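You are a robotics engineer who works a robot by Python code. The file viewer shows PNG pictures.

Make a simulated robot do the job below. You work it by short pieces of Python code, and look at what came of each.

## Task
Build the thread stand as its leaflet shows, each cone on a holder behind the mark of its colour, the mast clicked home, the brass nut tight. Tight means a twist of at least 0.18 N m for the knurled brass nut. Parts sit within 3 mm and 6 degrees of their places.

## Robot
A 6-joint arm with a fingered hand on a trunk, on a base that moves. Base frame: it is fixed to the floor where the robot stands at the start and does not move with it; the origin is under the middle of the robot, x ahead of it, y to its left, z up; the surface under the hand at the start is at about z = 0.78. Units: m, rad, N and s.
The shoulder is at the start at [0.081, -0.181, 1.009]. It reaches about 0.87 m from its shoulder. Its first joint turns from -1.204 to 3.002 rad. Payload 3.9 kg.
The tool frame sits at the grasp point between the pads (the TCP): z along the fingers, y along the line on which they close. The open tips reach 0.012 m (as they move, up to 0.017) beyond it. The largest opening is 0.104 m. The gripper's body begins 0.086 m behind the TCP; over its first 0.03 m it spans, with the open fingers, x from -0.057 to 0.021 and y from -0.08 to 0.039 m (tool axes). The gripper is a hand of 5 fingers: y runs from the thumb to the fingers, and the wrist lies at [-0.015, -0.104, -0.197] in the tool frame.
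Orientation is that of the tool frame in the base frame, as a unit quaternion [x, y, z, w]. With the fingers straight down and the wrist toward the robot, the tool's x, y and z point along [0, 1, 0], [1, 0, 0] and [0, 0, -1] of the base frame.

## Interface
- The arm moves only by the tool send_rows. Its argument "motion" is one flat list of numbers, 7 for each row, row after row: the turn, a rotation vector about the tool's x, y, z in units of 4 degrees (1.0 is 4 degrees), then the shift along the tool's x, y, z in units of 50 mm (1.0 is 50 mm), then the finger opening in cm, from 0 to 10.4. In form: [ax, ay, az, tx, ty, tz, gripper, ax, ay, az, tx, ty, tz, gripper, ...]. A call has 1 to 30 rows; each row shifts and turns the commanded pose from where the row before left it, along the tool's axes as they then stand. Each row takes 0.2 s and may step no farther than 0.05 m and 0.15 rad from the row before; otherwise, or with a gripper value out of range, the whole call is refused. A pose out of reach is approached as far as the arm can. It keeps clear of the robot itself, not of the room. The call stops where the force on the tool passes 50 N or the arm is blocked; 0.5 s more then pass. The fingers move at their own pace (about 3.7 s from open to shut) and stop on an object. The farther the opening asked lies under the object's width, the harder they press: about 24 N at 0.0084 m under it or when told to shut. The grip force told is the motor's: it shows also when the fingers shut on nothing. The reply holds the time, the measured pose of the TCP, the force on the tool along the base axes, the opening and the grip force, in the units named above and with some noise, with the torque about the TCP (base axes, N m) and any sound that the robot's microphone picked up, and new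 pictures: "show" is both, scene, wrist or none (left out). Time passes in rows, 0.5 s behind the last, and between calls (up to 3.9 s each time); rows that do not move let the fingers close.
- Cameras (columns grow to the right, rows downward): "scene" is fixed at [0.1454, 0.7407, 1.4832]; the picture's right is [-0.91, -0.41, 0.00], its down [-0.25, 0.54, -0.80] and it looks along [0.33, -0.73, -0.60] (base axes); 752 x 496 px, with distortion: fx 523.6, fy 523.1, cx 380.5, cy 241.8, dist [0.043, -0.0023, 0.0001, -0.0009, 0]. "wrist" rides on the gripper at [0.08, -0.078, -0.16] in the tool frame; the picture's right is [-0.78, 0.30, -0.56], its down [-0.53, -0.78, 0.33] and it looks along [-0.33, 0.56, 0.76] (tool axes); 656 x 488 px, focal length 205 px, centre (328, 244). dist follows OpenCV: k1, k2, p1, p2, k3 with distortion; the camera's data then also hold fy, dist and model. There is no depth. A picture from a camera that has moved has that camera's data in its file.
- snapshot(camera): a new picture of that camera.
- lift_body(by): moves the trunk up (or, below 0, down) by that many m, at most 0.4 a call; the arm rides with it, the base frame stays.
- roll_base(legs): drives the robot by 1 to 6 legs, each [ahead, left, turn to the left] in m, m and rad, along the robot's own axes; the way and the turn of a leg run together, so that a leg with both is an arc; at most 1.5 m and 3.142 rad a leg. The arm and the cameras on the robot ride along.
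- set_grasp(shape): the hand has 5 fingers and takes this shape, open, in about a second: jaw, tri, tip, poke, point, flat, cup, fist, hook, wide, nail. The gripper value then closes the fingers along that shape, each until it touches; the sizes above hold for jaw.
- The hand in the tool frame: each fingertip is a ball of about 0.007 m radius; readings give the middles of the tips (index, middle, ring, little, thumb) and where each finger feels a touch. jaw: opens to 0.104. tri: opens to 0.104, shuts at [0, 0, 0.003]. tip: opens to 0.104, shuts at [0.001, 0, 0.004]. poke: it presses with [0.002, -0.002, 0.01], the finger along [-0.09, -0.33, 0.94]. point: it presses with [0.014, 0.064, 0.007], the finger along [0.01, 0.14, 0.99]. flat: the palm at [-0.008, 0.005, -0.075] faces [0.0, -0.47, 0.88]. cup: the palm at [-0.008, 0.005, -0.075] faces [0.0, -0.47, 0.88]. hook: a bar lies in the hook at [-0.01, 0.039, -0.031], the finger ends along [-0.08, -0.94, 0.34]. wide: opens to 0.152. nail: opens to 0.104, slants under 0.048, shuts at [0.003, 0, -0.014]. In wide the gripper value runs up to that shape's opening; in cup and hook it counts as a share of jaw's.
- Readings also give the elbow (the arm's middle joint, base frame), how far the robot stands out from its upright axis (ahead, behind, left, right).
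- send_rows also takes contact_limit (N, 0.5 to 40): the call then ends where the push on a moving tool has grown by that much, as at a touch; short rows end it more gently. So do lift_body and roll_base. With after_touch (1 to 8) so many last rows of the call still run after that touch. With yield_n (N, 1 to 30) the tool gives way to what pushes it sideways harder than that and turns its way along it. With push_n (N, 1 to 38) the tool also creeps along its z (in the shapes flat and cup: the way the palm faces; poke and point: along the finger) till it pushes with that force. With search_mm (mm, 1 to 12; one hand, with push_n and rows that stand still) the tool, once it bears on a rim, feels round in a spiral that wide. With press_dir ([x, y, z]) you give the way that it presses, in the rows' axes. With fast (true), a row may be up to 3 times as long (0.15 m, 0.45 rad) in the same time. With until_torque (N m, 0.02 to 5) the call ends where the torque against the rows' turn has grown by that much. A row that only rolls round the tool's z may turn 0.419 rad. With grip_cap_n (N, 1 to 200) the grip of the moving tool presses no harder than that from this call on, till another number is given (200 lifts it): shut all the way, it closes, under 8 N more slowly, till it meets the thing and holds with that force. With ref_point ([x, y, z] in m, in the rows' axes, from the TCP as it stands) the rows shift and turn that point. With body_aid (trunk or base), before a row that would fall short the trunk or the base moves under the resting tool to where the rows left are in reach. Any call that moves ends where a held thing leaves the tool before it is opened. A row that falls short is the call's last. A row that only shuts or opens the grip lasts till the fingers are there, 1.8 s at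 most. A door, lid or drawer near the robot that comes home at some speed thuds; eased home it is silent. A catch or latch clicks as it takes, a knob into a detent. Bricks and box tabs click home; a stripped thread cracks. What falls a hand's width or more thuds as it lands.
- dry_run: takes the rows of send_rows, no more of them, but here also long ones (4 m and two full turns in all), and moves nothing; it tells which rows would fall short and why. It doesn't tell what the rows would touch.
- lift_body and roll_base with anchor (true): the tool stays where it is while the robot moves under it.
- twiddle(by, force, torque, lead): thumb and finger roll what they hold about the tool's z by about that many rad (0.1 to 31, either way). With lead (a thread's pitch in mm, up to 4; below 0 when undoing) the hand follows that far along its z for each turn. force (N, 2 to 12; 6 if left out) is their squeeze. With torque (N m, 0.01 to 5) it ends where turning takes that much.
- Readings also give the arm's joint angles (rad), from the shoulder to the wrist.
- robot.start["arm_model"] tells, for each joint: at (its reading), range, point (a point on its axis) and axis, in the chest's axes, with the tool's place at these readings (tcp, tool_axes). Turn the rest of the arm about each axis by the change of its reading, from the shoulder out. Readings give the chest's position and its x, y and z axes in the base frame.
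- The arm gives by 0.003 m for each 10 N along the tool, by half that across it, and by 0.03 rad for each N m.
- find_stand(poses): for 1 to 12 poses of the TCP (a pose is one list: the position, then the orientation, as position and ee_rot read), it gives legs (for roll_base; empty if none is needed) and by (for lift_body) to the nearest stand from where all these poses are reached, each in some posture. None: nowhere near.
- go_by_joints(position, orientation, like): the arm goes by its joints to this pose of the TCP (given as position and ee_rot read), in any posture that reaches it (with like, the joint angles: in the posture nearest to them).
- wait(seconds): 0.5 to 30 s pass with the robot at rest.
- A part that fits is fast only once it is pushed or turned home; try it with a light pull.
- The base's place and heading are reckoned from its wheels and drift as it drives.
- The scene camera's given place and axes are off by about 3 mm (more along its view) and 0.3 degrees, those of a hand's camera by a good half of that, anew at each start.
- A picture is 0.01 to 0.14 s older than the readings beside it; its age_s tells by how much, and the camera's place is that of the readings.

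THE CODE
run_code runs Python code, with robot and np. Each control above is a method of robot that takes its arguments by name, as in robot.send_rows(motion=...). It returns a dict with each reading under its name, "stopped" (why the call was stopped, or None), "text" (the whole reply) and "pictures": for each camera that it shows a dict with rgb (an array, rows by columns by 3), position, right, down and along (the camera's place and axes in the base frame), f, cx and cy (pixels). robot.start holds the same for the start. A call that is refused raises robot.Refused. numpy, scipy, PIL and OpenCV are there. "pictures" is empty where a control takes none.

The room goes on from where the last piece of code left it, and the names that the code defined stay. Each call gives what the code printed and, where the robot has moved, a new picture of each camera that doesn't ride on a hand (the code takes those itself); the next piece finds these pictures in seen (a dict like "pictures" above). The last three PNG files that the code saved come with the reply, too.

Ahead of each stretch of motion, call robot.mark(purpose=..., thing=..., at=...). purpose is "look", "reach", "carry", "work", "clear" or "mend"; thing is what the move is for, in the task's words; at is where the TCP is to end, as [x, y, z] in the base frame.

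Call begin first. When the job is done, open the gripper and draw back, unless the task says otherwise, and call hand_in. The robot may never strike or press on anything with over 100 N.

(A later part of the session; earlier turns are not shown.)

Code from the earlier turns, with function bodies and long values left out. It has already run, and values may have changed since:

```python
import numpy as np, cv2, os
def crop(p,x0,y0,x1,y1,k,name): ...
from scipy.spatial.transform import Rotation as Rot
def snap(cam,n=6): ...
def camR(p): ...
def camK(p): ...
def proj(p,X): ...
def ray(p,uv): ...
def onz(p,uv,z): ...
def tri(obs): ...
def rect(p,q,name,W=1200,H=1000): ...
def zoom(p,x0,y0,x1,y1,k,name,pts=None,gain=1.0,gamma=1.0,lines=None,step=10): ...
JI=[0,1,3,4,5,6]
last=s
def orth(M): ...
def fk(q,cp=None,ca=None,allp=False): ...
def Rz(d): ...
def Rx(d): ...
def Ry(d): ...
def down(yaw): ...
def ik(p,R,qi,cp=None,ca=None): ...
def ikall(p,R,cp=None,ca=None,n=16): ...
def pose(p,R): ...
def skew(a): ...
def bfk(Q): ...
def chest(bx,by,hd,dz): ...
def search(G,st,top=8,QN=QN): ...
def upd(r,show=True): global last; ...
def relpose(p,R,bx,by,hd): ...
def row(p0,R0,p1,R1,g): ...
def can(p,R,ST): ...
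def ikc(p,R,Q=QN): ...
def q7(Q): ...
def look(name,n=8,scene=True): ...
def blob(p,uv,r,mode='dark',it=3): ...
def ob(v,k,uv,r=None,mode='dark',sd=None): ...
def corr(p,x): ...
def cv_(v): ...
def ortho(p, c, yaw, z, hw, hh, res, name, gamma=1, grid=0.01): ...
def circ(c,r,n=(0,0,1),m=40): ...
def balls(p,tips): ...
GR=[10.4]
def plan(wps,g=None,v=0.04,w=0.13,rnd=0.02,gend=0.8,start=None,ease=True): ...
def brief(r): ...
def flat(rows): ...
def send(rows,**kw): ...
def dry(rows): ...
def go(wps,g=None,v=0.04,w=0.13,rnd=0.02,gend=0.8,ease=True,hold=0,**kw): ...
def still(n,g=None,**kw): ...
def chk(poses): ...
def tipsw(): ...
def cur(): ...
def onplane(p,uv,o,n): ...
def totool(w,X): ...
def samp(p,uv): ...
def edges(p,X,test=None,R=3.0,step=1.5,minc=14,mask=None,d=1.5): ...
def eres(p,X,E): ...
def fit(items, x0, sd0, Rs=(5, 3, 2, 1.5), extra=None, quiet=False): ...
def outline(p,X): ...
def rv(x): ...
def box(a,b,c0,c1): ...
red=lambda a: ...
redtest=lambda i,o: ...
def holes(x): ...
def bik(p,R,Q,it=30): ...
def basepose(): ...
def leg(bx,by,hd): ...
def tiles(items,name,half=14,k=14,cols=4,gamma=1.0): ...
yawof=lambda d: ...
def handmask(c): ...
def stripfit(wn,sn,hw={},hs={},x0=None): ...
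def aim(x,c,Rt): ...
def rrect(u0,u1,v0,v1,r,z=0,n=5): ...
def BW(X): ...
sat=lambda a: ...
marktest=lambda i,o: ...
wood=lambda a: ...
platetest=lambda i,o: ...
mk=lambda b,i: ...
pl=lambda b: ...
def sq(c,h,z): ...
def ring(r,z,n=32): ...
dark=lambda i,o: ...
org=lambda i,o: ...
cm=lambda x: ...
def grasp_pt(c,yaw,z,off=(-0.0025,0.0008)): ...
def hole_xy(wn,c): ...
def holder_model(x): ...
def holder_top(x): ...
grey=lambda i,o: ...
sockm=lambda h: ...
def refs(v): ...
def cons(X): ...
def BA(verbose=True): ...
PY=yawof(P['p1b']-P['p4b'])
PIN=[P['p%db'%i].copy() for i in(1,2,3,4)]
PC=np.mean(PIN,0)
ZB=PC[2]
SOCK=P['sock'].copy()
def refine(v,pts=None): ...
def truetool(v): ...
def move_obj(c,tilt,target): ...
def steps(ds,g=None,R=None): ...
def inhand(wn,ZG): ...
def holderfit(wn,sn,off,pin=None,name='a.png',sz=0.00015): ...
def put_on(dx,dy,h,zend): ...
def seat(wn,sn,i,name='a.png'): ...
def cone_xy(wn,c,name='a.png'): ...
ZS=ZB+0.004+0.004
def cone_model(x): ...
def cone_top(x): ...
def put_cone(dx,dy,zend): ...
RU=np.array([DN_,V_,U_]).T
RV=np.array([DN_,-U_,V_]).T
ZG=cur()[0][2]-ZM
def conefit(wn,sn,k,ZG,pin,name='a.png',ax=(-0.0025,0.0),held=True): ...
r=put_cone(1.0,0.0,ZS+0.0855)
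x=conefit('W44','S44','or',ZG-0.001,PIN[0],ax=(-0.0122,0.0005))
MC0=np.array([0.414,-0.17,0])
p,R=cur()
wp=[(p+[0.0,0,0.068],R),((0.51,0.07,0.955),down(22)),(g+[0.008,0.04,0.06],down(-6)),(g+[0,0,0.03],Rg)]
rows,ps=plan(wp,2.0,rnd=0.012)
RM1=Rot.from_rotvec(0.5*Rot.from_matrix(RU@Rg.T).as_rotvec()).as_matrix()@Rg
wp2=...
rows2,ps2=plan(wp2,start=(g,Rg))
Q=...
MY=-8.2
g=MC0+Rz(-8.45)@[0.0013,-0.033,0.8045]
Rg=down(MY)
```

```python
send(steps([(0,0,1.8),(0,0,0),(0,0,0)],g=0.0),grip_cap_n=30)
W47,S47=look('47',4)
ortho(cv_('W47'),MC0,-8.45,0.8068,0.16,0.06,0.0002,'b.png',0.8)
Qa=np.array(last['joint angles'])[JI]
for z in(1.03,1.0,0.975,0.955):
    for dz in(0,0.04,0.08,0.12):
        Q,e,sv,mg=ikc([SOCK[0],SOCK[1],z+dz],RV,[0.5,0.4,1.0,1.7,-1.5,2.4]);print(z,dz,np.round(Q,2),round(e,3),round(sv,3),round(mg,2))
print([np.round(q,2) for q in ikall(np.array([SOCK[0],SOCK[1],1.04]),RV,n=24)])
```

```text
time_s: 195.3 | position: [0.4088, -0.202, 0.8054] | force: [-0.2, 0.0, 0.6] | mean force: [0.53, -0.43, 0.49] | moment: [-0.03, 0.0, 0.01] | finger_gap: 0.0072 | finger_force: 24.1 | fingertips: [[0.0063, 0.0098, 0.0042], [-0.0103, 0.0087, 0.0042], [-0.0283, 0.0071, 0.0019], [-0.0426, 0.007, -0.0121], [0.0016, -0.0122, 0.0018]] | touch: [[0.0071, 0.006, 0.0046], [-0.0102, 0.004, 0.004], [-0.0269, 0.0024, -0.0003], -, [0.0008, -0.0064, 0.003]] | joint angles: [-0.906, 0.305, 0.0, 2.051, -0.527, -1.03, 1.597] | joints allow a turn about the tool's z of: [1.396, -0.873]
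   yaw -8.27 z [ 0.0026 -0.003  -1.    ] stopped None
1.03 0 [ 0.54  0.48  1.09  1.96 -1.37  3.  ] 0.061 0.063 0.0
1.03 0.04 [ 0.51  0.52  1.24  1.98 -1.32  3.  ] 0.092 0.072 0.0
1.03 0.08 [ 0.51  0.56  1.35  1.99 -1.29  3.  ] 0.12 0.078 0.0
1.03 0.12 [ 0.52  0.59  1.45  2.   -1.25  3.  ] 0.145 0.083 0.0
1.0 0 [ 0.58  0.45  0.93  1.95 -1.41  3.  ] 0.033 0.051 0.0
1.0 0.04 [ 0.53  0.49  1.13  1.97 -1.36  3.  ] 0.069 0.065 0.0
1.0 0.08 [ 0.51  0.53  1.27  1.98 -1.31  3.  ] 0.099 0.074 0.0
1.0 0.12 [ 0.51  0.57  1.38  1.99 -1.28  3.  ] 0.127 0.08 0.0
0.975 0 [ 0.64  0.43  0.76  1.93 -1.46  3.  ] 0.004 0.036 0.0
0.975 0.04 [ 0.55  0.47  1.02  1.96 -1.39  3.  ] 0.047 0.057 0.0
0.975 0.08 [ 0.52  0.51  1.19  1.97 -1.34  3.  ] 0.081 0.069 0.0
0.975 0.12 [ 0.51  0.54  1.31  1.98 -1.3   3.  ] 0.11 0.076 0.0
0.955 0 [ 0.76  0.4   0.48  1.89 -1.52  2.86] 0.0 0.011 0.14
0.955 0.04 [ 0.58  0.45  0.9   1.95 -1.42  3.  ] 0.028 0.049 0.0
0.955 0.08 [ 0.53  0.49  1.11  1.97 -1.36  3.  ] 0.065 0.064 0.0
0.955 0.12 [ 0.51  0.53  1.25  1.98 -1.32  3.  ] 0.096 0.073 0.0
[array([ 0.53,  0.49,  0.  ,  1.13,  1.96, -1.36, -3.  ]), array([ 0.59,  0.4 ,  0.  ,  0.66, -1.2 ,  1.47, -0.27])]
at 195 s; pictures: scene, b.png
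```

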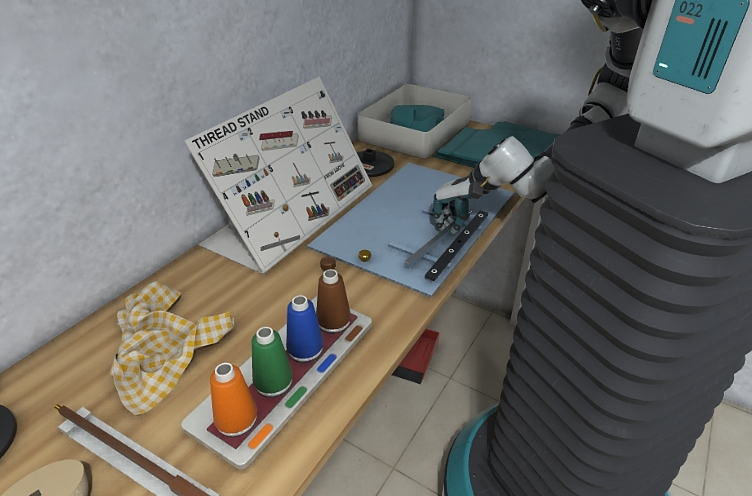

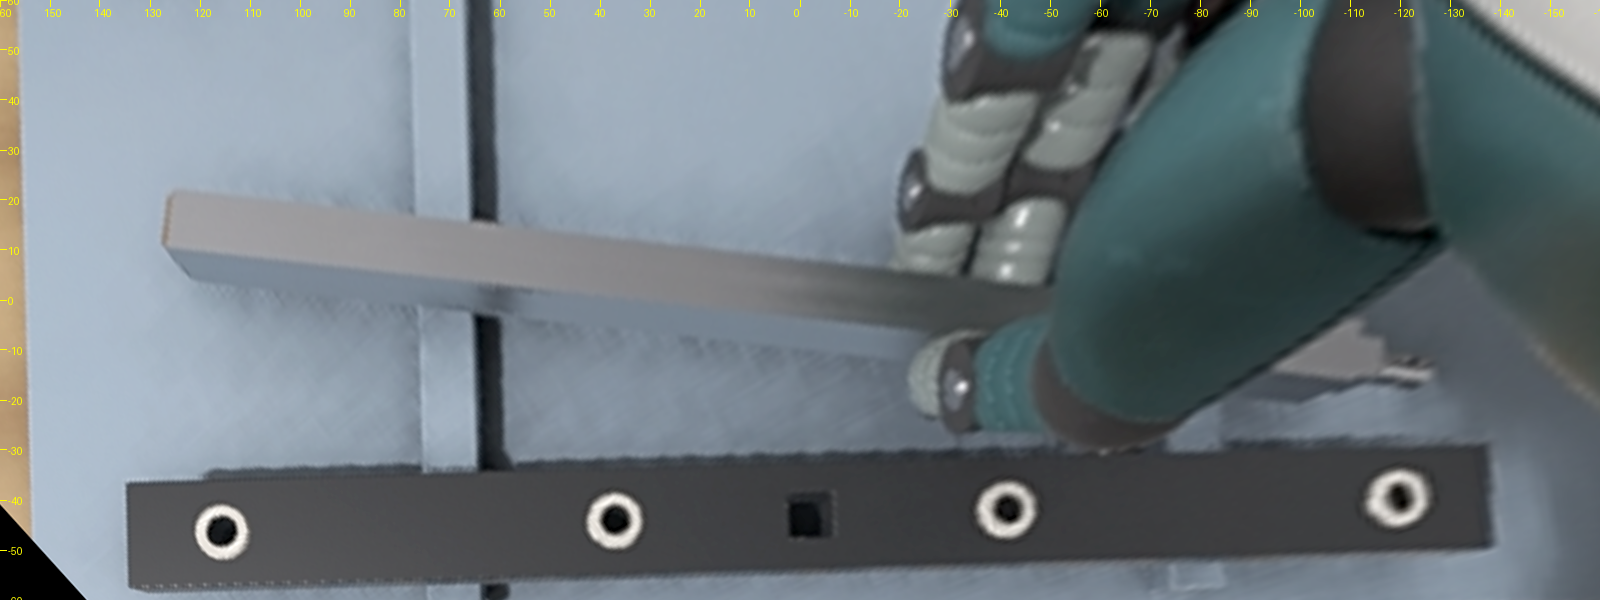

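```python
Rm_t=Rz(6.0)   # mast axes in the tool
RVc=RV@Rm_t.T;RUc=RU@Rm_t.T
def fkw(Q,dz=0):
    c=np.array(last['chest position'])+[0,0,dz];C=orth(np.array(last['chest axes']).T);p,R,J,Pp=bfk(np.atleast_2d(Q));return c+p@C.T,C@R,c+Pp@C.T
for nm,Rr,seed in(('V',RVc,[0.5,0.4,1.0,-1.2,1.45,-0.3]),('U',RUc,[0.5,0.1,1.7,-1.8,-0.8,0.5]),('U+',RUc,[0.5,0.1,1.7,0.5,0.6,-2])):
  for z in(1.06,0.99,0.955):
    for dz in(0,0.06,0.12):
        Q,e,sv,mg=ikc([SOCK[0],SOCK[1],z+dz],Rr,seed);print(nm,z,dz,np.round(Q,2),round(e,3),round(sv,3),round(mg,2))
pA=cur()[0]+[0.02,0.03,0.085];QA=ikc(pA,cur()[1],Qa)[0];print(ikc(pA,cur()[1],Qa))
pB=np.array([0.615,0.2,1.12]);QB=ikc(pB,RVc,[0.5,0.4,1.0,-1.2,1.45,-0.3]);print(QB);QB=QB[0]
Qs=QA+np.linspace(0,1,13)[:,None]*(QB-QA);ps_,Rs_,Js=fkw(Qs)
for a,b,j in zip(ps_,Rs_,Js): print('tcp',np.round(a,3),'foot',np.round(a+b@[0.16,0.017,0],3),'cam',np.round(a+b@[0.08,-0.078,-0.16],3),'wrist',np.round(j[4],3))
```

```text
V 1.06 0 [ 0.56  0.42  0.79 -1.25  1.43 -0.24] 0.0 0.069 0.57
V 1.06 0.06 [ 0.57  0.46  0.97 -1.25  1.41 -0.06] 0.0 0.08 0.6
V 1.06 0.12 [ 0.61  0.5   1.08 -1.26  1.39  0.1 ] 0.0 0.087 0.61
V 0.99 0 [ 0.64  0.37  0.45 -1.28  1.49 -0.51] 0.0 0.041 0.41
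V 0.99 0.06 [ 0.57  0.42  0.76 -1.26  1.44 -0.27] 0.0 0.066 0.57
V 0.99 0.12 [ 0.56  0.46  0.94 -1.25  1.41 -0.09] 0.0 0.079 0.6
V 0.955 0 [ 0.86  0.35  0.03 -1.35  1.57 -0.81] 0.046 0.004 0.0
V 0.955 0.06 [ 0.59  0.39  0.6  -1.27  1.47 -0.4 ] 0.0 0.054 0.54
V 0.955 0.12 [ 0.56  0.43  0.84 -1.25  1.43 -0.19] 0.0 0.072 0.58
U 1.06 0 [ 0.26 -0.22  1.37 -1.52 -0.49 -0.34] 0.0 0.047 -0.14
U 1.06 0.06 [ 0.31 -0.3   1.51 -1.27 -0.54 -0.72] 0.0 0.049 -0.27
U 1.06 0.12 [ 0.39 -0.36  1.62 -1.09 -0.64 -1.01] 0.0 0.057 -0.38
U 0.99 0 [ 0.25 -0.14  1.16 -1.86 -0.48  0.12] 0.0 0.052 0.02
U 0.99 0.06 [ 0.26 -0.21  1.34 -1.57 -0.48 -0.28] 0.0 0.047 -0.11
U 0.99 0.12 [ 0.3  -0.28  1.49 -1.31 -0.53 -0.66] 0.0 0.048 -0.25
U 0.955 0 [ 0.26 -0.11  1.04 -2.02 -0.51  0.34] 0.0 0.056 0.09
U 0.955 0.06 [ 0.25 -0.17  1.24 -1.74 -0.48 -0.04] 0.0 0.049 -0.03
U 0.955 0.12 [ 0.27 -0.24  1.4  -1.45 -0.49 -0.44] 0.0 0.047 -0.17
U+ 1.06 0 [ 0.25 -0.16  1.69  2.05  0.52 -3.  ] 0.241 0.054 -0.02
U+ 1.06 0.06 [ 0.3  -0.15  1.79  2.22  0.59 -3.  ] 0.292 0.065 0.0
U+ 1.06 0.12 [ 0.38 -0.11  1.89  2.41  0.72 -3.  ] 0.341 0.082 0.0
U+ 0.99 0 [ 0.23 -0.16  1.54  1.84  0.48 -3.  ] 0.176 0.044 -0.02
U+ 0.99 0.06 [ 0.24 -0.16  1.67  2.02  0.51 -3.  ] 0.233 0.052 -0.02
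U+ 0.99 0.12 [ 0.29 -0.15  1.78  2.19  0.57 -3.  ] 0.284 0.063 0.0
U+ 0.955 0 [ 0.24 -0.16  1.44  1.72  0.47 -3.  ] 0.138 0.04 -0.02
U+ 0.955 0.06 [ 0.23 -0.16  1.59  1.92  0.49 -3.  ] 0.201 0.047 -0.02
U+ 0.955 0.12 [ 0.26 -0.16  1.72  2.09  0.53 -3.  ] 0.254 0.056 -0.01
(array([-0.8865,  0.4567,  2.3335, -0.371 , -1.3343,  1.5327]), np.float64(2.795123333315392e-16), np.float64(0.05185401919917978), np.float64(0.17976491351021062))
(array([ 0.5192,  0.6158,  0.9169, -1.1058,  1.5041, -0.115 ]), np.float64(1.3553025082129338e-16), np.float64(0.07083652787324), np.float64(0.50299250833604))
tcp [ 0.429 -0.172  0.89 ] foot [ 0.469 -0.016  0.89 ] cam [ 0.363 -0.081  1.05 ] wrist [ 0.323 -0.171  1.087]
tcp [ 0.476 -0.118  0.89 ] foot [0.477 0.043 0.9  ] cam [ 0.37  -0.056  1.042] wrist [ 0.349 -0.155  1.07 ]
tcp [ 0.518 -0.065  0.9  ] foot [0.48  0.091 0.91 ] cam [ 0.379 -0.035  1.032] wrist [ 0.377 -0.137  1.057]
tcp [ 0.554 -0.014  0.916] foot [0.479 0.129 0.916] cam [ 0.39  -0.019  1.022] wrist [ 0.407 -0.12   1.048]
tcp [0.582 0.034 0.937] foot [0.48  0.157 0.918] cam [ 0.406 -0.007  1.01 ] wrist [ 0.439 -0.102  1.043]
tcp [0.603 0.077 0.961] foot [0.485 0.176 0.916] cam [0.428 0.001 1.   ] wrist [ 0.472 -0.084  1.043]
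tcp [0.618 0.115 0.985] foot [0.495 0.189 0.912] cam [0.456 0.006 0.992] wrist [ 0.505 -0.068  1.047]
tcp [0.627 0.147 1.01 ] foot [0.511 0.196 0.909] cam [0.49  0.011 0.987] wrist [ 0.539 -0.053  1.055]
tcp [0.631 0.173 1.033] foot [0.532 0.2   0.909] cam [0.528 0.014 0.988] wrist [ 0.572 -0.04   1.067]
tcp [0.631 0.192 1.055] foot [0.555 0.202 0.913] cam [0.568 0.017 0.995] wrist [ 0.604 -0.028  1.083]
tcp [0.628 0.203 1.076] foot [0.579 0.202 0.923] cam [0.608 0.021 1.008] wrist [ 0.635 -0.019  1.101]
tcp [0.623 0.206 1.097] foot [0.599 0.202 0.938] cam [0.646 0.025 1.026] wrist [ 0.664 -0.013  1.123]
tcp [0.615 0.2   1.12 ] foot [0.615 0.2   0.959] cam [0.68  0.03  1.049] wrist [ 0.691 -0.009  1.146]
at 195 s; pictures: none, as the robot has not moved
```

```python
p,R=cur();fr=lambda t:Rot.from_rotvec(t*Rot.from_matrix(Rz(10)@RUc@R.T).as_rotvec()).as_matrix()@R
wp=[(p+[0.004,0.008,0.045],R),((0.5,-0.13,0.97),fr(0.4)),((0.585,-0.04,1.075),fr(0.95))]
rows,ps=plan(wp,rnd=0.008,v=0.035,w=0.12);print(len(rows),chk(ps),dry(rows))
for a,b in ps[::2]: print('tcp',np.round(a,3),'foot',np.round(a+b@[0.16,0.017,0],3))
Q=Qa
for a,b in ps: Q=ikc(a,b,Q)[0]
QA=Q;pB=np.array([0.592,0.262,1.125]);QB=ikc(pB,RVc,[0.5,0.4,1.0,-1.2,1.45,-0.3]);print(QB);QB=QB[0]
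Qs=QA+np.linspace(0,1,11)[:,None]*(QB-QA);ps_,Rs_,Js=fkw(Qs)
for a,b,j in zip(ps_,Rs_,Js): print('tcp',np.round(a,3),'foot',np.round(a+b@[0.16,0.017,0],3),'top',np.round(a+b@[-0.1,-0.01,0],3),'cam',np.round(a+b@[0.08,-0.078,-0.16],3),'wrist',np.round(j[4],3))
print('leaflet top left',tri([(cv_('S0'),(184.5,140)),(cv_('W1'),(200,81.5))]))
```

```text
22 ([0.092, 0.076, 0.072, 0.073, 0.075, 0.076, 0.078, 0.078, 0.078, 0.076, 0.076, 0.074, 0.071, 0.067, 0.063, 0.059, 0.055, 0.051, 0.046, 0.04, 0.036, 0.033], array([-0.76,  0.98,  2.12, -1.14, -0.84,  0.48])) every row is in reach
tcp [ 0.41  -0.2    0.817] foot [ 0.45  -0.044  0.817]
tcp [ 0.422 -0.187  0.863] foot [ 0.453 -0.03   0.855]
tcp [ 0.444 -0.171  0.893] foot [ 0.454 -0.013  0.866]
tcp [ 0.466 -0.155  0.924] foot [ 0.458 -0.002  0.874]
tcp [ 0.488 -0.138  0.954] foot [0.465 0.004 0.882]
tcp [ 0.508 -0.122  0.979] foot [0.474 0.004 0.885]
tcp [ 0.523 -0.105  0.999] foot [0.485 0.001 0.884]
tcp [ 0.539 -0.089  1.018] foot [ 0.501 -0.005  0.886]
tcp [ 0.555 -0.072  1.038] foot [ 0.522 -0.013  0.892]
tcp [ 0.57  -0.055  1.057] foot [ 0.548 -0.021  0.901]
tcp [ 0.583 -0.042  1.073] foot [ 0.573 -0.028  0.913]
(array([ 0.6021,  0.4942,  0.9036, -1.2322,  1.4449, -0.0779]), np.float64(4.507104352642772e-16), np.float64(0.0751425143644349), np.float64(0.5621832627565826))
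tcp [ 0.585 -0.04   1.075] foot [ 0.576 -0.028  0.915] top [ 0.59  -0.047  1.175] cam [ 0.419 -0.117  1.007] wrist [ 0.387 -0.139  1.104]
tcp [ 0.61  -0.009  1.062] foot [ 0.603 -0.008  0.901] top [ 0.615 -0.009  1.162] cam [ 0.454 -0.106  0.997] wrist [ 0.423 -0.126  1.096]
tcp [0.632 0.022 1.05 ] foot [0.626 0.014 0.89 ] top [0.637 0.027 1.151] cam [ 0.488 -0.095  0.991] wrist [ 0.458 -0.113  1.09 ]
tcp [0.651 0.053 1.041] foot [0.644 0.037 0.881] top [0.655 0.063 1.141] cam [ 0.52  -0.082  0.988] wrist [ 0.493 -0.098  1.088]
tcp [0.664 0.084 1.034] foot [0.657 0.063 0.875] top [0.668 0.099 1.134] cam [ 0.549 -0.066  0.987] wrist [ 0.526 -0.083  1.089]
tcp [0.67  0.117 1.032] foot [0.664 0.092 0.873] top [0.674 0.134 1.131] cam [ 0.576 -0.048  0.99 ] wrist [ 0.556 -0.066  1.092]
tcp [0.669 0.151 1.035] foot [0.664 0.125 0.877] top [0.672 0.168 1.134] cam [ 0.6   -0.027  0.995] wrist [ 0.585 -0.047  1.097]
tcp [0.66  0.184 1.046] foot [0.656 0.16  0.887] top [0.662 0.2   1.145] cam [ 0.62  -0.002  1.003] wrist [ 0.611 -0.026  1.106]
tcp [0.644 0.215 1.064] foot [0.641 0.196 0.904] top [0.645 0.228 1.164] cam [0.636 0.026 1.015] wrist [ 0.633 -0.002  1.117]
tcp [0.621 0.242 1.091] foot [0.62  0.231 0.93 ] top [0.621 0.249 1.191] cam [0.649 0.058 1.032] wrist [0.653 0.024 1.132]
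tcp [0.592 0.262 1.125] foot [0.592 0.262 0.964] top [0.591 0.262 1.225] cam [0.657 0.092 1.054] wrist [0.668 0.053 1.151]
leaflet top left (array([0.8607, 0.0637, 1.0428]), [array([0.2, 0.2]), array([ 0.1, -0.2])])
at 195 s; pictures: scene
```

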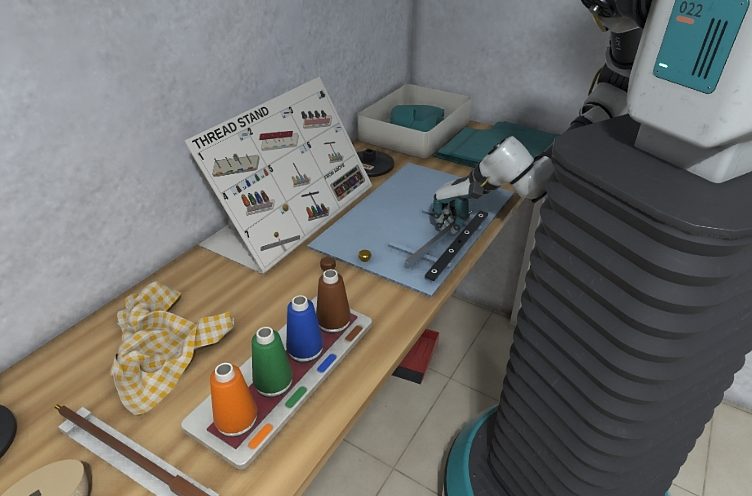

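```python
robot.mark(purpose='carry',thing='mast',at=[float(SOCK[0]),float(SOCK[1]),0.96])
wp[-1]=((0.585,-0.025,1.085),fr(0.95))
r=go(wp,0.0,rnd=0.008,v=0.035,w=0.12)
W48,S48=look('48',4)
zoom(cv_('W48'),0,80,450,430,2.5,'b.png',step=20)
assert r['finger_gap']>0.005
ps=pose(pB,RVc)
brief(upd(robot.go_by_joints(position=ps[:3],orientation=ps[3:],like=q7(QB)),False))
W49,S49=look('49',4)
zoom(cv_('W49'),0,80,450,430,3,'a.png',step=20,pts=[SOCK])
```

```text
time_s: 200.3 | position: [0.5853, -0.0268, 1.0862] | force: [-0.6, 0.2, -1.4] | moment: [0.0, 0.03, 0.01] | finger_gap: 0.0041 | finger_force: 24.0 | fingertips: [[0.0041, 0.0111, 0.0042], [-0.011, 0.008, 0.0042], [-0.0271, 0.0058, 0.0], [-0.0423, 0.0061, -0.0118], [0.0017, -0.0112, 0.0021]] | touch: [[0.0049, 0.0056, 0.0037], [-0.0093, 0.0036, 0.0041], [-0.0261, 0.0005, 0.0001], -, [0.0, -0.0067, 0.003]] | joint angles: [-0.691, 0.899, 0.0, 2.159, -1.065, -0.794, 0.318] | joints allow a turn about the tool's z of: [3.142, -0.175]
   yaw 88.85 z [ 0.9977 -0.0222 -0.0646] stopped None
Traceback (most recent call last):
  File "code82", line 7, in <module>
    assert r['finger_gap']>0.005
           ^^^^^^^^^^^^^^^^^^^^^
AssertionError
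at 200 s; pictures: scene, b.png
```

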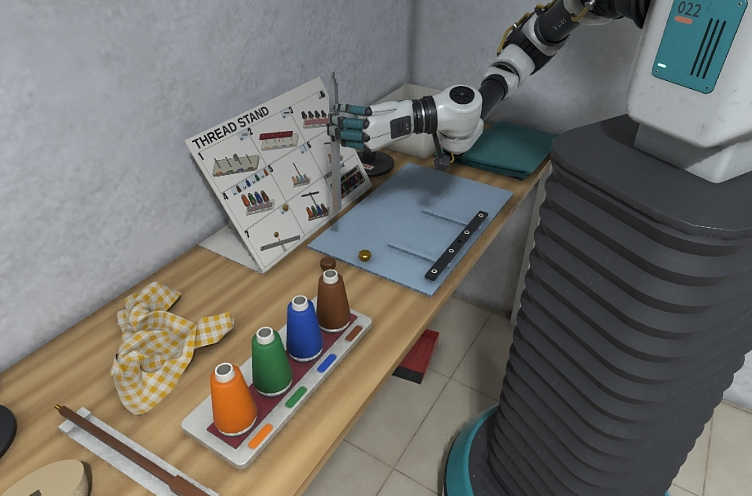

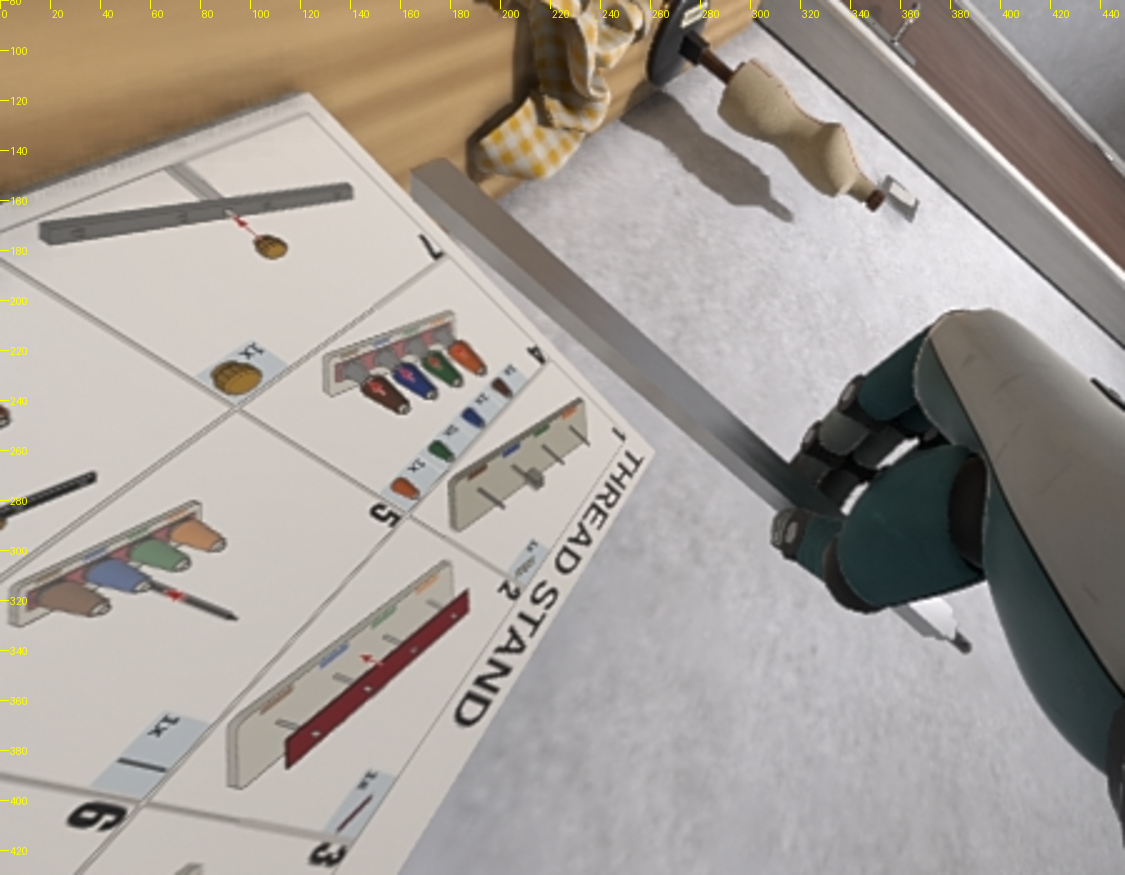

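```python
ML=0.238
MB=np.array([[-s_,a*h,b*h] for s_,h in((0,0.0048),(0.0014,0.006),(ML,0.006)) for a in(-1,1) for b in(-1,1)])
MT=np.array([[-s_,0.003*np.cos(t),0.003*np.sin(t)] for s_ in(ML+0.007,ML+0.019) for t in np.arange(12)*np.pi/6])
def mastfit(wn,sn,x0,name='a.png',wm=None,sm=None,Rs=(8,5,3,2,1.5),sd=None):
    w=cv_(wn);sc=cv_(sn);tc,R=truetool(wn)
    T=lambda x,X:tc+(x[:3]+X@rv(x[3:6]).T)@R.T;m=lambda x:T(x,MB)
    a,b=proj(sc,[tc+R@[0.02,0,0],tc+R@[-0.055,0,0]])
    x,E=fit([(w,m,dict(mask=lambda c:(c[0]<305 or (c[1]>326 and c[0]>355)) and (wm is None or wm(c)),step=2,minc=10)),(sc,m,dict(mask=lambda c:(c[1]>a[1] or c[1]<b[1]) and (sm is None or sm(c)),step=2,minc=10))],x0,sd or [.004,.01,.01,.05,.1,.1],Rs=Rs)
    ax=-R@rv(x[3:6])[:,0];foot=T(x,np.zeros(3));Rw=R@rv(x[3:6])
    print('mast in tool',x[:3],np.degrees(x[3:6]),'\n  foot',foot,'foot-socket',np.round((foot-SOCK)*1e3,1),'lean',np.round(np.degrees(ax[:2]),2),'roll',round((np.degrees(np.arctan2(Rw[1,2],Rw[0,2]))-PY+45)%90-45,2))
    X=m(x);L=[X[[4+i,8+i]] for i in range(4)]+[X[[0,1,3,2,0]]]+[sq((SOCK-PC)@Rz(PY),0.0062,SOCK[2]-ZB)]
    it=[(p,proj(p,T(x,np.array([s_,0,0])))[0],(L+[outline(p,T(x,MT))]) if ov else []) for ov in(1,0) for p in(w,sc) for s_ in(-0.005,-0.24)]
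    tiles(it,name,half=24,k=8,gamma=0.85);return x,foot,Rw
xm,foot,Rw=mastfit('W48','S48',np.array([0.158,0.024,0.006,0,0,0.15]))
```

```text
edges [(202, 0.05), (81, 0.2)]
mast in tool [0.1599 0.028  0.0026] [-0.2888 -0.0418 10.3187] 
  foot [ 0.578  -0.0039  0.9256] foot-socket [   4.4 -277.    96.1] lean [ 3.46 -8.46] roll 6.4
at 200 s; pictures: a.png
```

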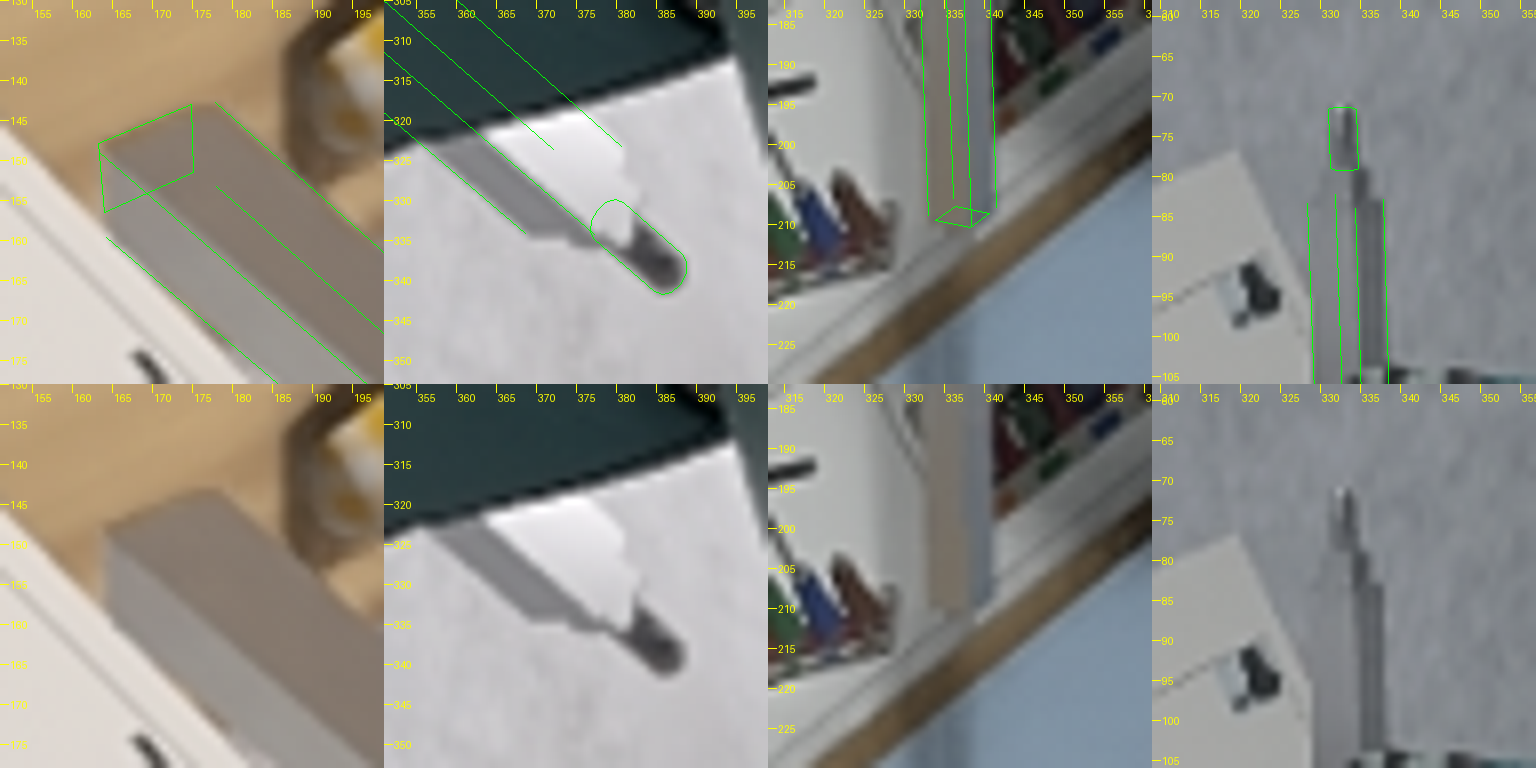

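```python
def mast_aim(xm,footT):
    Rt=RV@rv(xm[3:6]).T;return np.array(footT)-Rt@xm[:3],Rt
pB,RB=mast_aim(xm,SOCK+[0.008,-0.004,0.135]);QB=ikc(pB,RB,QB);print(QB);QB=QB[0]
QA=np.array(last['joint angles'])[JI];ps_,Rs_,Js=fkw(QA+np.linspace(0,1,11)[:,None]*(QB-QA));ft=ps_+Rs_@xm[:3];print(np.round(ft,3));assert ft[:,2].min()>0.865
ps=pose(pB,RB)
brief(upd(robot.go_by_joints(position=ps[:3],orientation=ps[3:],like=q7(QB)),False))
W49,S49=look('49',4);refine('W49');xm,foot,Rw=mastfit('W49','S49',xm)
zoom(cv_('W49'),0,0,450,400,2.6,'b.png',step=20,pts=[SOCK])
```

```text
(array([ 0.5668,  0.4936,  1.0031, -1.2784,  1.4019, -0.0706]), np.float64(3.0956259712421587e-16), np.float64(0.08255108150239306), np.float64(0.6052098604508747))
[[ 0.577 -0.003  0.927]
 [ 0.599  0.026  0.92 ]
 [ 0.618  0.055  0.913]
 [ 0.633  0.083  0.907]
 [ 0.643  0.111  0.903]
 [ 0.648  0.139  0.902]
 [ 0.647  0.168  0.904]
 [ 0.64   0.196  0.911]
 [ 0.626  0.224  0.923]
 [ 0.606  0.248  0.941]
 [ 0.582  0.269  0.965]]
Traceback (most recent call last):
  File "code84", line 7, in <module>
    brief(upd(robot.go_by_joints(position=ps[:3],orientation=ps[3:],like=q7(QB)),False))
              ~~~~~~~~~~~~~~~~~~^^^^^^^^^^^^^^^^^^^^^^^^^^^^^^^^^^^^^^^^^^^^^^^^
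Refused: it found no way there; nothing moved
at 200 s; pictures: scene
```

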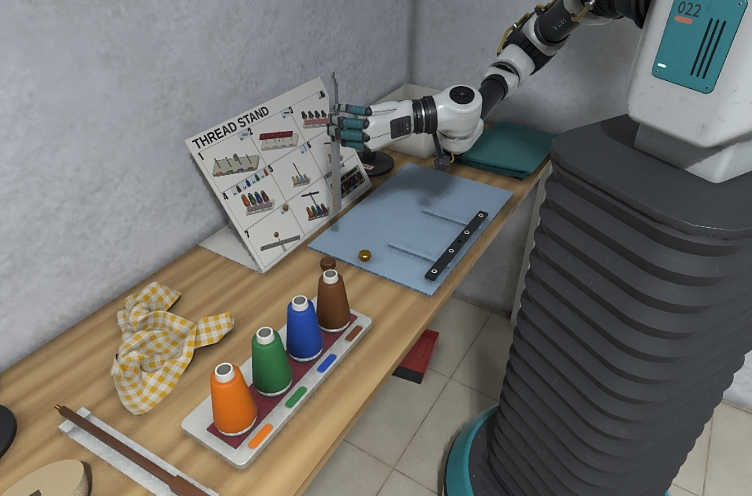

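```python
print(robot.find_stand(poses=[pose(pB,RB)])['text'])
def jrows(QA,QB,n,pB=None,RB=None):
    i=np.arange(n);pr=np.minimum(np.minimum((i+0.8)/2.2,(n-1-i+0.6)/2.6),1);u=np.r_[0,np.cumsum(pr)/pr.sum()]
    ps_,Rs_,_=fkw(QA+u[:,None]*(QB-QA));p,R=cur();dp=p-ps_[0];dr=Rot.from_matrix(R@Rs_[0].T).as_rotvec()
    poses=[(a+dp*(1-t),rv(dr*(1-t))@b) for a,b,t in zip(ps_,Rs_,u)]
    return [row(*poses[k],*poses[k+1],GR[0]) for k in range(n)],poses[1:]
rows,ps=jrows(QA,QB,20);print(robot.dry_run(motion=flat(rows))['text']);print(np.abs(np.array(rows)).max(0),fkw(QA)[0]-cur()[0])
print(robot.dry_run(motion=row(*cur(),pB,RB,0))['text'])
```

```text
legs: [[0.075, 0.0, 0.0]]
by: 0.0
would fall short: row 8, 9, 10, 11, 12, 13, 14, 15, 16, 17, 18, 19, 20 (row 8: the arm can't take that pose from this posture; short by 0.005 m and 0.017 rad; another posture of the arm reaches the last pose; with body_aid the robot looks for a place from which the rows are in reach)
fingertips at the last pose, as now bent (base frame): [[0.573, 0.273, 1.119], [0.572, 0.273, 1.134], [0.571, 0.269, 1.15], [0.566, 0.257, 1.166], [0.593, 0.268, 1.126]]
[1.4317 0.4603 0.3404 0.3045 0.3838 0.2368 0.    ] [[-0.0019  0.0008  0.0019]]
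would fall short: row 1 (row 1: joint 4 at its end (1 is at the shoulder); short by 0.14 m and 0.698 rad; another posture of the arm reaches the last pose; with body_aid the robot looks for a place from which the rows are in reach)
fingertips at the last pose, as now bent (base frame): [[0.573, 0.273, 1.119], [0.572, 0.273, 1.134], [0.571, 0.269, 1.15], [0.566, 0.257, 1.166], [0.593, 0.268, 1.126]]
at 200 s; pictures: scene
```

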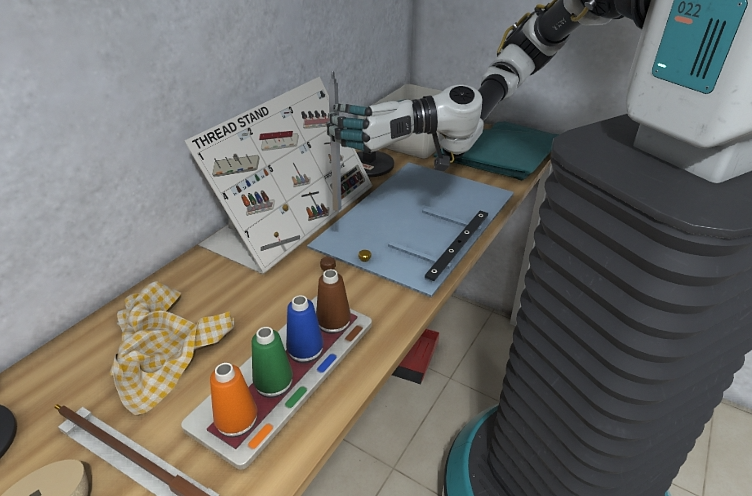

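```python
done=False
for d in([0.03,-0.02,0.15],[0.035,-0.05,0.18],[0.04,-0.09,0.21]):
    pB,RB=mast_aim(xm,SOCK+d);sol=ikc(pB,RB,QB);Qt=sol[0]
    ps_,Rs_,Js=fkw(QA+np.linspace(0,1,11)[:,None]*(Qt-QA));ft=ps_+Rs_@xm[:3];print(d,sol,ft.min(0),ft.max(0),Js[:,4].max(0))
    if sol[1]>1e-3: continue
    ps=pose(pB,RB)
    try:
        brief(upd(robot.go_by_joints(position=ps[:3],orientation=ps[3:],like=q7(Qt)),False));done=True;break
    except robot.Refused as e: print(e)
if done:
    W49,S49=look('49',4);refine('W49');xm,foot,Rw=mastfit('W49','S49',xm)
    zoom(cv_('W49'),0,0,450,400,2.6,'b.png',step=20,pts=[SOCK])
```

```text
[0.03, -0.02, 0.15] (array([ 0.6061,  0.5406,  0.9536, -1.25  ,  1.4469, -0.0725]), np.float64(2.6341839805976943e-16), np.float64(0.07769324068597526), np.float64(0.5602477491121016)) [ 0.5768 -0.0031  0.906 ] [0.6611 0.2531 0.9795] [0.675  0.0419 1.1754]
it found no way there; nothing moved
[0.035, -0.05, 0.18] (array([ 0.5683,  0.6265,  1.0558, -1.1756,  1.4489,  0.0042]), np.float64(2.1719860078134842e-16), np.float64(0.08023805801086999), np.float64(0.5582698388544454)) [ 0.5768 -0.0031  0.9178] [0.649  0.2231 1.0095] [0.68   0.0119 1.2054]
it found no way there; nothing moved
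[0.04, -0.09, 0.21] (array([ 0.508 ,  0.7454,  1.1558, -1.0593,  1.4428,  0.0608]), np.float64(2.8176053009203095e-16), np.float64(0.07792837315944728), np.float64(0.5643395955008257)) [ 0.5768 -0.0031  0.9228] [0.6372 0.1831 1.0395] [ 0.685  -0.0281  1.2354]
it found no way there; nothing moved
at 200 s; pictures: scene
```

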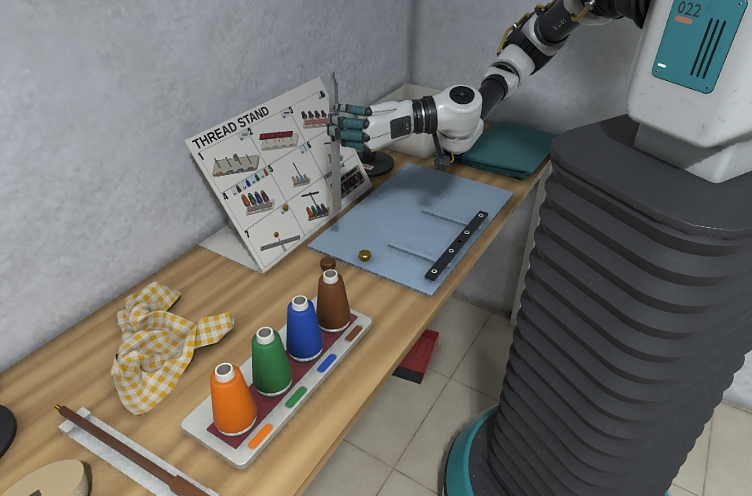

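```python
pB,RB=mast_aim(xm,SOCK+[0.008,-0.004,0.20]);sol=ikc(pB,RB,[0.53,0.55,1.3,1.96,-1.3,-2.7]);print(sol);QB=sol[0]
print('seat',ikc(mast_aim(xm,SOCK+[0,0,-0.035+0.165])[0],RB,QB))
def jpath(Qf,v=0.035,w=0.11,jq=0.22):
    t=np.linspace(0,1,201);Qs=np.array([Qf(a) for a in t]);ps_,Rs_,_=fkw(Qs);ro=Rot.from_matrix(Rs_)
    L=np.maximum.reduce([np.linalg.norm(np.diff(ps_,axis=0),axis=1)/v,(ro[1:]*ro[:-1].inv()).magnitude()/w,np.abs(np.diff(Qs,axis=0)).max(1)/jq]);T=np.r_[0,np.cumsum(L)];n=2
    while True:
        i=np.arange(n);pr=np.minimum(np.minimum((i+0.8)/2.2,(n-1-i+0.6)/2.6),1)
        if pr.sum()>=T[-1]: break
        n+=1
    u=np.interp(np.r_[0,np.cumsum(pr)/pr.sum()]*T[-1],T,t);Qs=np.array([Qf(a) for a in u]);ps_,Rs_,_=fkw(Qs);p,R=cur();dp=p-ps_[0];dr=Rot.from_matrix(R@Rs_[0].T).as_rotvec()
    poses=[(a+dp*(1-t),rv(dr*(1-t))@b) for a,b,t in zip(ps_,Rs_,u)]
    return [row(*poses[k],*poses[k+1],GR[0]) for k in range(n)],poses[1:],np.linalg.svd(bfk(Qs)[2],compute_uv=False)[:,-1]
best=[]
for a in(1.0,1.5,2.2):
  for b in(0.3,0.5,0.65):
    for c in(-0.3,0,0.3):
      for d in(0,0.2,0.4):
        def Qf(t,a=a,b=b,c=c,d=d):
            q=QA+t*(QB-QA);q[:2]=(QA+(1-(1-t)**a)*(QB-QA))[:2];s_=np.sin(np.pi*t);q[4]+=b*s_;q[5]+=c*s_;q[2]+=d*s_;return q
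        rows,ps,sv=jpath(Qf);ft=np.array([p+R@xm[:3] for p,R in ps]);tl=max(np.degrees(np.arccos(-(R@rv(xm[3:6]))[2,0])) for p,R in ps);ln=np.linalg.norm(np.diff(ft,axis=0),axis=1).sum()+np.linalg.norm(np.diff([p for p,R in ps],axis=0),axis=1).sum()
        best.append((ln,a,b,c,d,len(rows),round(tl),round(sv.min(),3),np.round(ft.min(0),2),np.round(ft.max(0),2),Qf))
best.sort(key=lambda x:x[0])
for x in best[:6]: print(x[:-1])
Qf=best[0][-1];rows,ps,sv=jpath(Qf);print(dry(rows),np.round(sv,3))
for a,b in ps[::2]: print('tcp',np.round(a,3),'foot',np.round(a+b@xm[:3],3),'cam',np.round(a+b@[0.08,-0.078,-0.16],3))
```

```text
(array([ 0.5823,  0.6328,  1.5457,  1.8696, -1.2844, -2.6529]), np.float64(2.1111746892982605e-16), np.float64(0.08803984052620668), np.float64(0.34902322051518775))
seat (array([ 0.5049,  0.5707,  1.4655,  1.8555, -1.28  , -2.8112]), np.float64(2.7741025792083906e-16), np.float64(0.08482236133319802), np.float64(0.1908105295928948))
(np.float64(0.6646966350250447), 1.0, 0.3, 0, 0.4, 19, 15, np.float64(0.018), array([0.58, 0.  , 0.93]), array([0.61, 0.27, 1.03]))
(np.float64(0.6654656337512512), 1.0, 0.3, 0.3, 0.4, 20, 25, np.float64(0.018), array([0.54, 0.01, 0.93]), array([0.58, 0.27, 1.03]))
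(np.float64(0.697470863402887), 1.0, 0.3, 0.3, 0.2, 22, 30, np.float64(0.025), array([ 0.58, -0.  ,  0.93]), array([0.6 , 0.27, 1.03]))
(np.float64(0.7006604451192203), 1.0, 0.5, 0.3, 0.2, 21, 26, np.float64(0.021), array([0.57, 0.  , 0.92]), array([0.61, 0.27, 1.03]))
(np.float64(0.7035515308083176), 1.5, 0.3, 0.3, 0.2, 21, 27, np.float64(0.027), array([0.58, 0.  , 0.93]), array([0.62, 0.27, 1.03]))
(np.float64(0.7121871044727724), 1.0, 0.3, -0.3, 0.4, 20, 16, np.float64(0.017), array([ 0.58, -0.  ,  0.93]), array([0.65, 0.27, 1.03]))
every row is in reach [0.032 0.028 0.022 0.018 0.018 0.022 0.029 0.04  0.053 0.065 0.072 0.075 0.079 0.083 0.088 0.091 0.092 0.09  0.089 0.088]
tcp [ 0.589 -0.02   1.092] foot [0.579 0.001 0.931] cam [ 0.422 -0.098  1.028]
tcp [0.601 0.02  1.12 ] foot [0.579 0.035 0.959] cam [ 0.438 -0.075  1.07 ]
tcp [0.605 0.067 1.148] foot [0.578 0.074 0.988] cam [ 0.459 -0.054  1.105]
tcp [0.611 0.113 1.163] foot [0.585 0.107 1.003] cam [ 0.489 -0.035  1.124]
tcp [0.621 0.157 1.159] foot [0.599 0.135 1.   ] cam [ 0.53  -0.014  1.131]
tcp [0.624 0.194 1.147] foot [0.609 0.16  0.989] cam [0.57  0.008 1.129]
tcp [0.617 0.224 1.143] foot [0.608 0.188 0.986] cam [0.603 0.031 1.125]
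tcp [0.603 0.247 1.154] foot [0.6   0.22  0.994] cam [0.628 0.056 1.123]
tcp [0.587 0.263 1.178] foot [0.587 0.255 1.016] cam [0.644 0.084 1.125]
tcp [0.58  0.267 1.192] foot [0.582 0.269 1.03 ] cam [0.649 0.096 1.127]
at 200 s; pictures: scene
```

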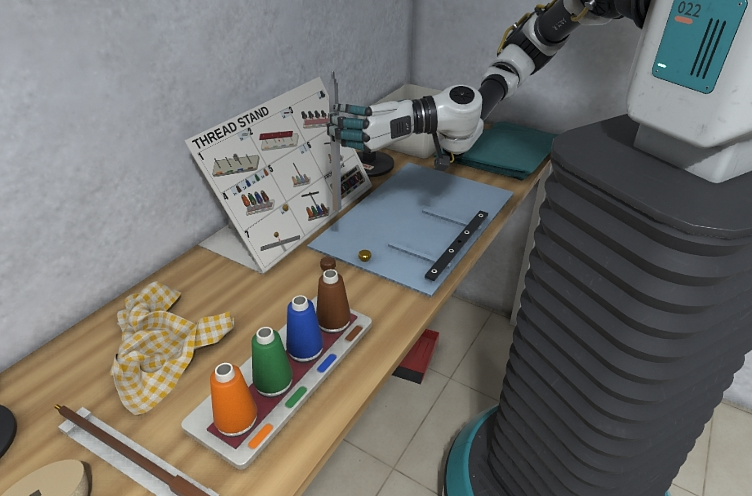

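```python
Qf=best[4][-1];rows,ps,sv=jpath(Qf);t=dry(rows);print(t,np.round(sv,3));assert 'every' in t
send(rows)
W49,S49=look('49',4);refine('W49');xm,foot,Rw=mastfit('W49','S49',xm)
zoom(cv_('W49'),0,0,450,400,2.6,'b.png',step=20,pts=[SOCK])
```

```text
every row is in reach [0.032 0.03  0.027 0.027 0.03  0.038 0.05  0.064 0.077 0.082 0.082 0.082 0.082 0.083 0.085 0.087 0.089 0.09  0.09  0.089 0.088 0.088]
time_s: 205.6 | position: [0.5805, 0.2682, 1.1898] | force: [-0.1, -0.7, -0.6] | moment: [0.0, 0.0, -0.01] | finger_gap: 0.004 | finger_force: 23.8 | fingertips: [[0.0041, 0.0111, 0.0042], [-0.011, 0.008, 0.0042], [-0.0271, 0.0058, 0.0], [-0.0423, 0.0061, -0.0118], [-0.0003, -0.0106, 0.0026]] | touch: [[0.0049, 0.0061, 0.0041], [-0.0095, 0.0039, 0.0037], [-0.0261, 0.0014, -0.0007], -, [-0.0015, -0.007, 0.0027]] | joint angles: [0.572, 0.637, 0.0, 1.571, 1.861, -1.274, -2.635] | joints allow a turn about the tool's z of: [1.571, -0.873]
   yaw 172.25 z [ 0.1357  0.9907 -0.0048] stopped None
no refs
  edges [(201, 0.07), (115, 0.14)]
mast in tool [0.1608 0.0257 0.0026] [1.6947 0.6543 8.9797] 
  foot [0.5842 0.2696 1.0269] foot-socket [ 10.6  -3.5 197.4] lean [-1.21  0.97] roll -2.16
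at 206 s; pictures: scene, a.png, b.png
```

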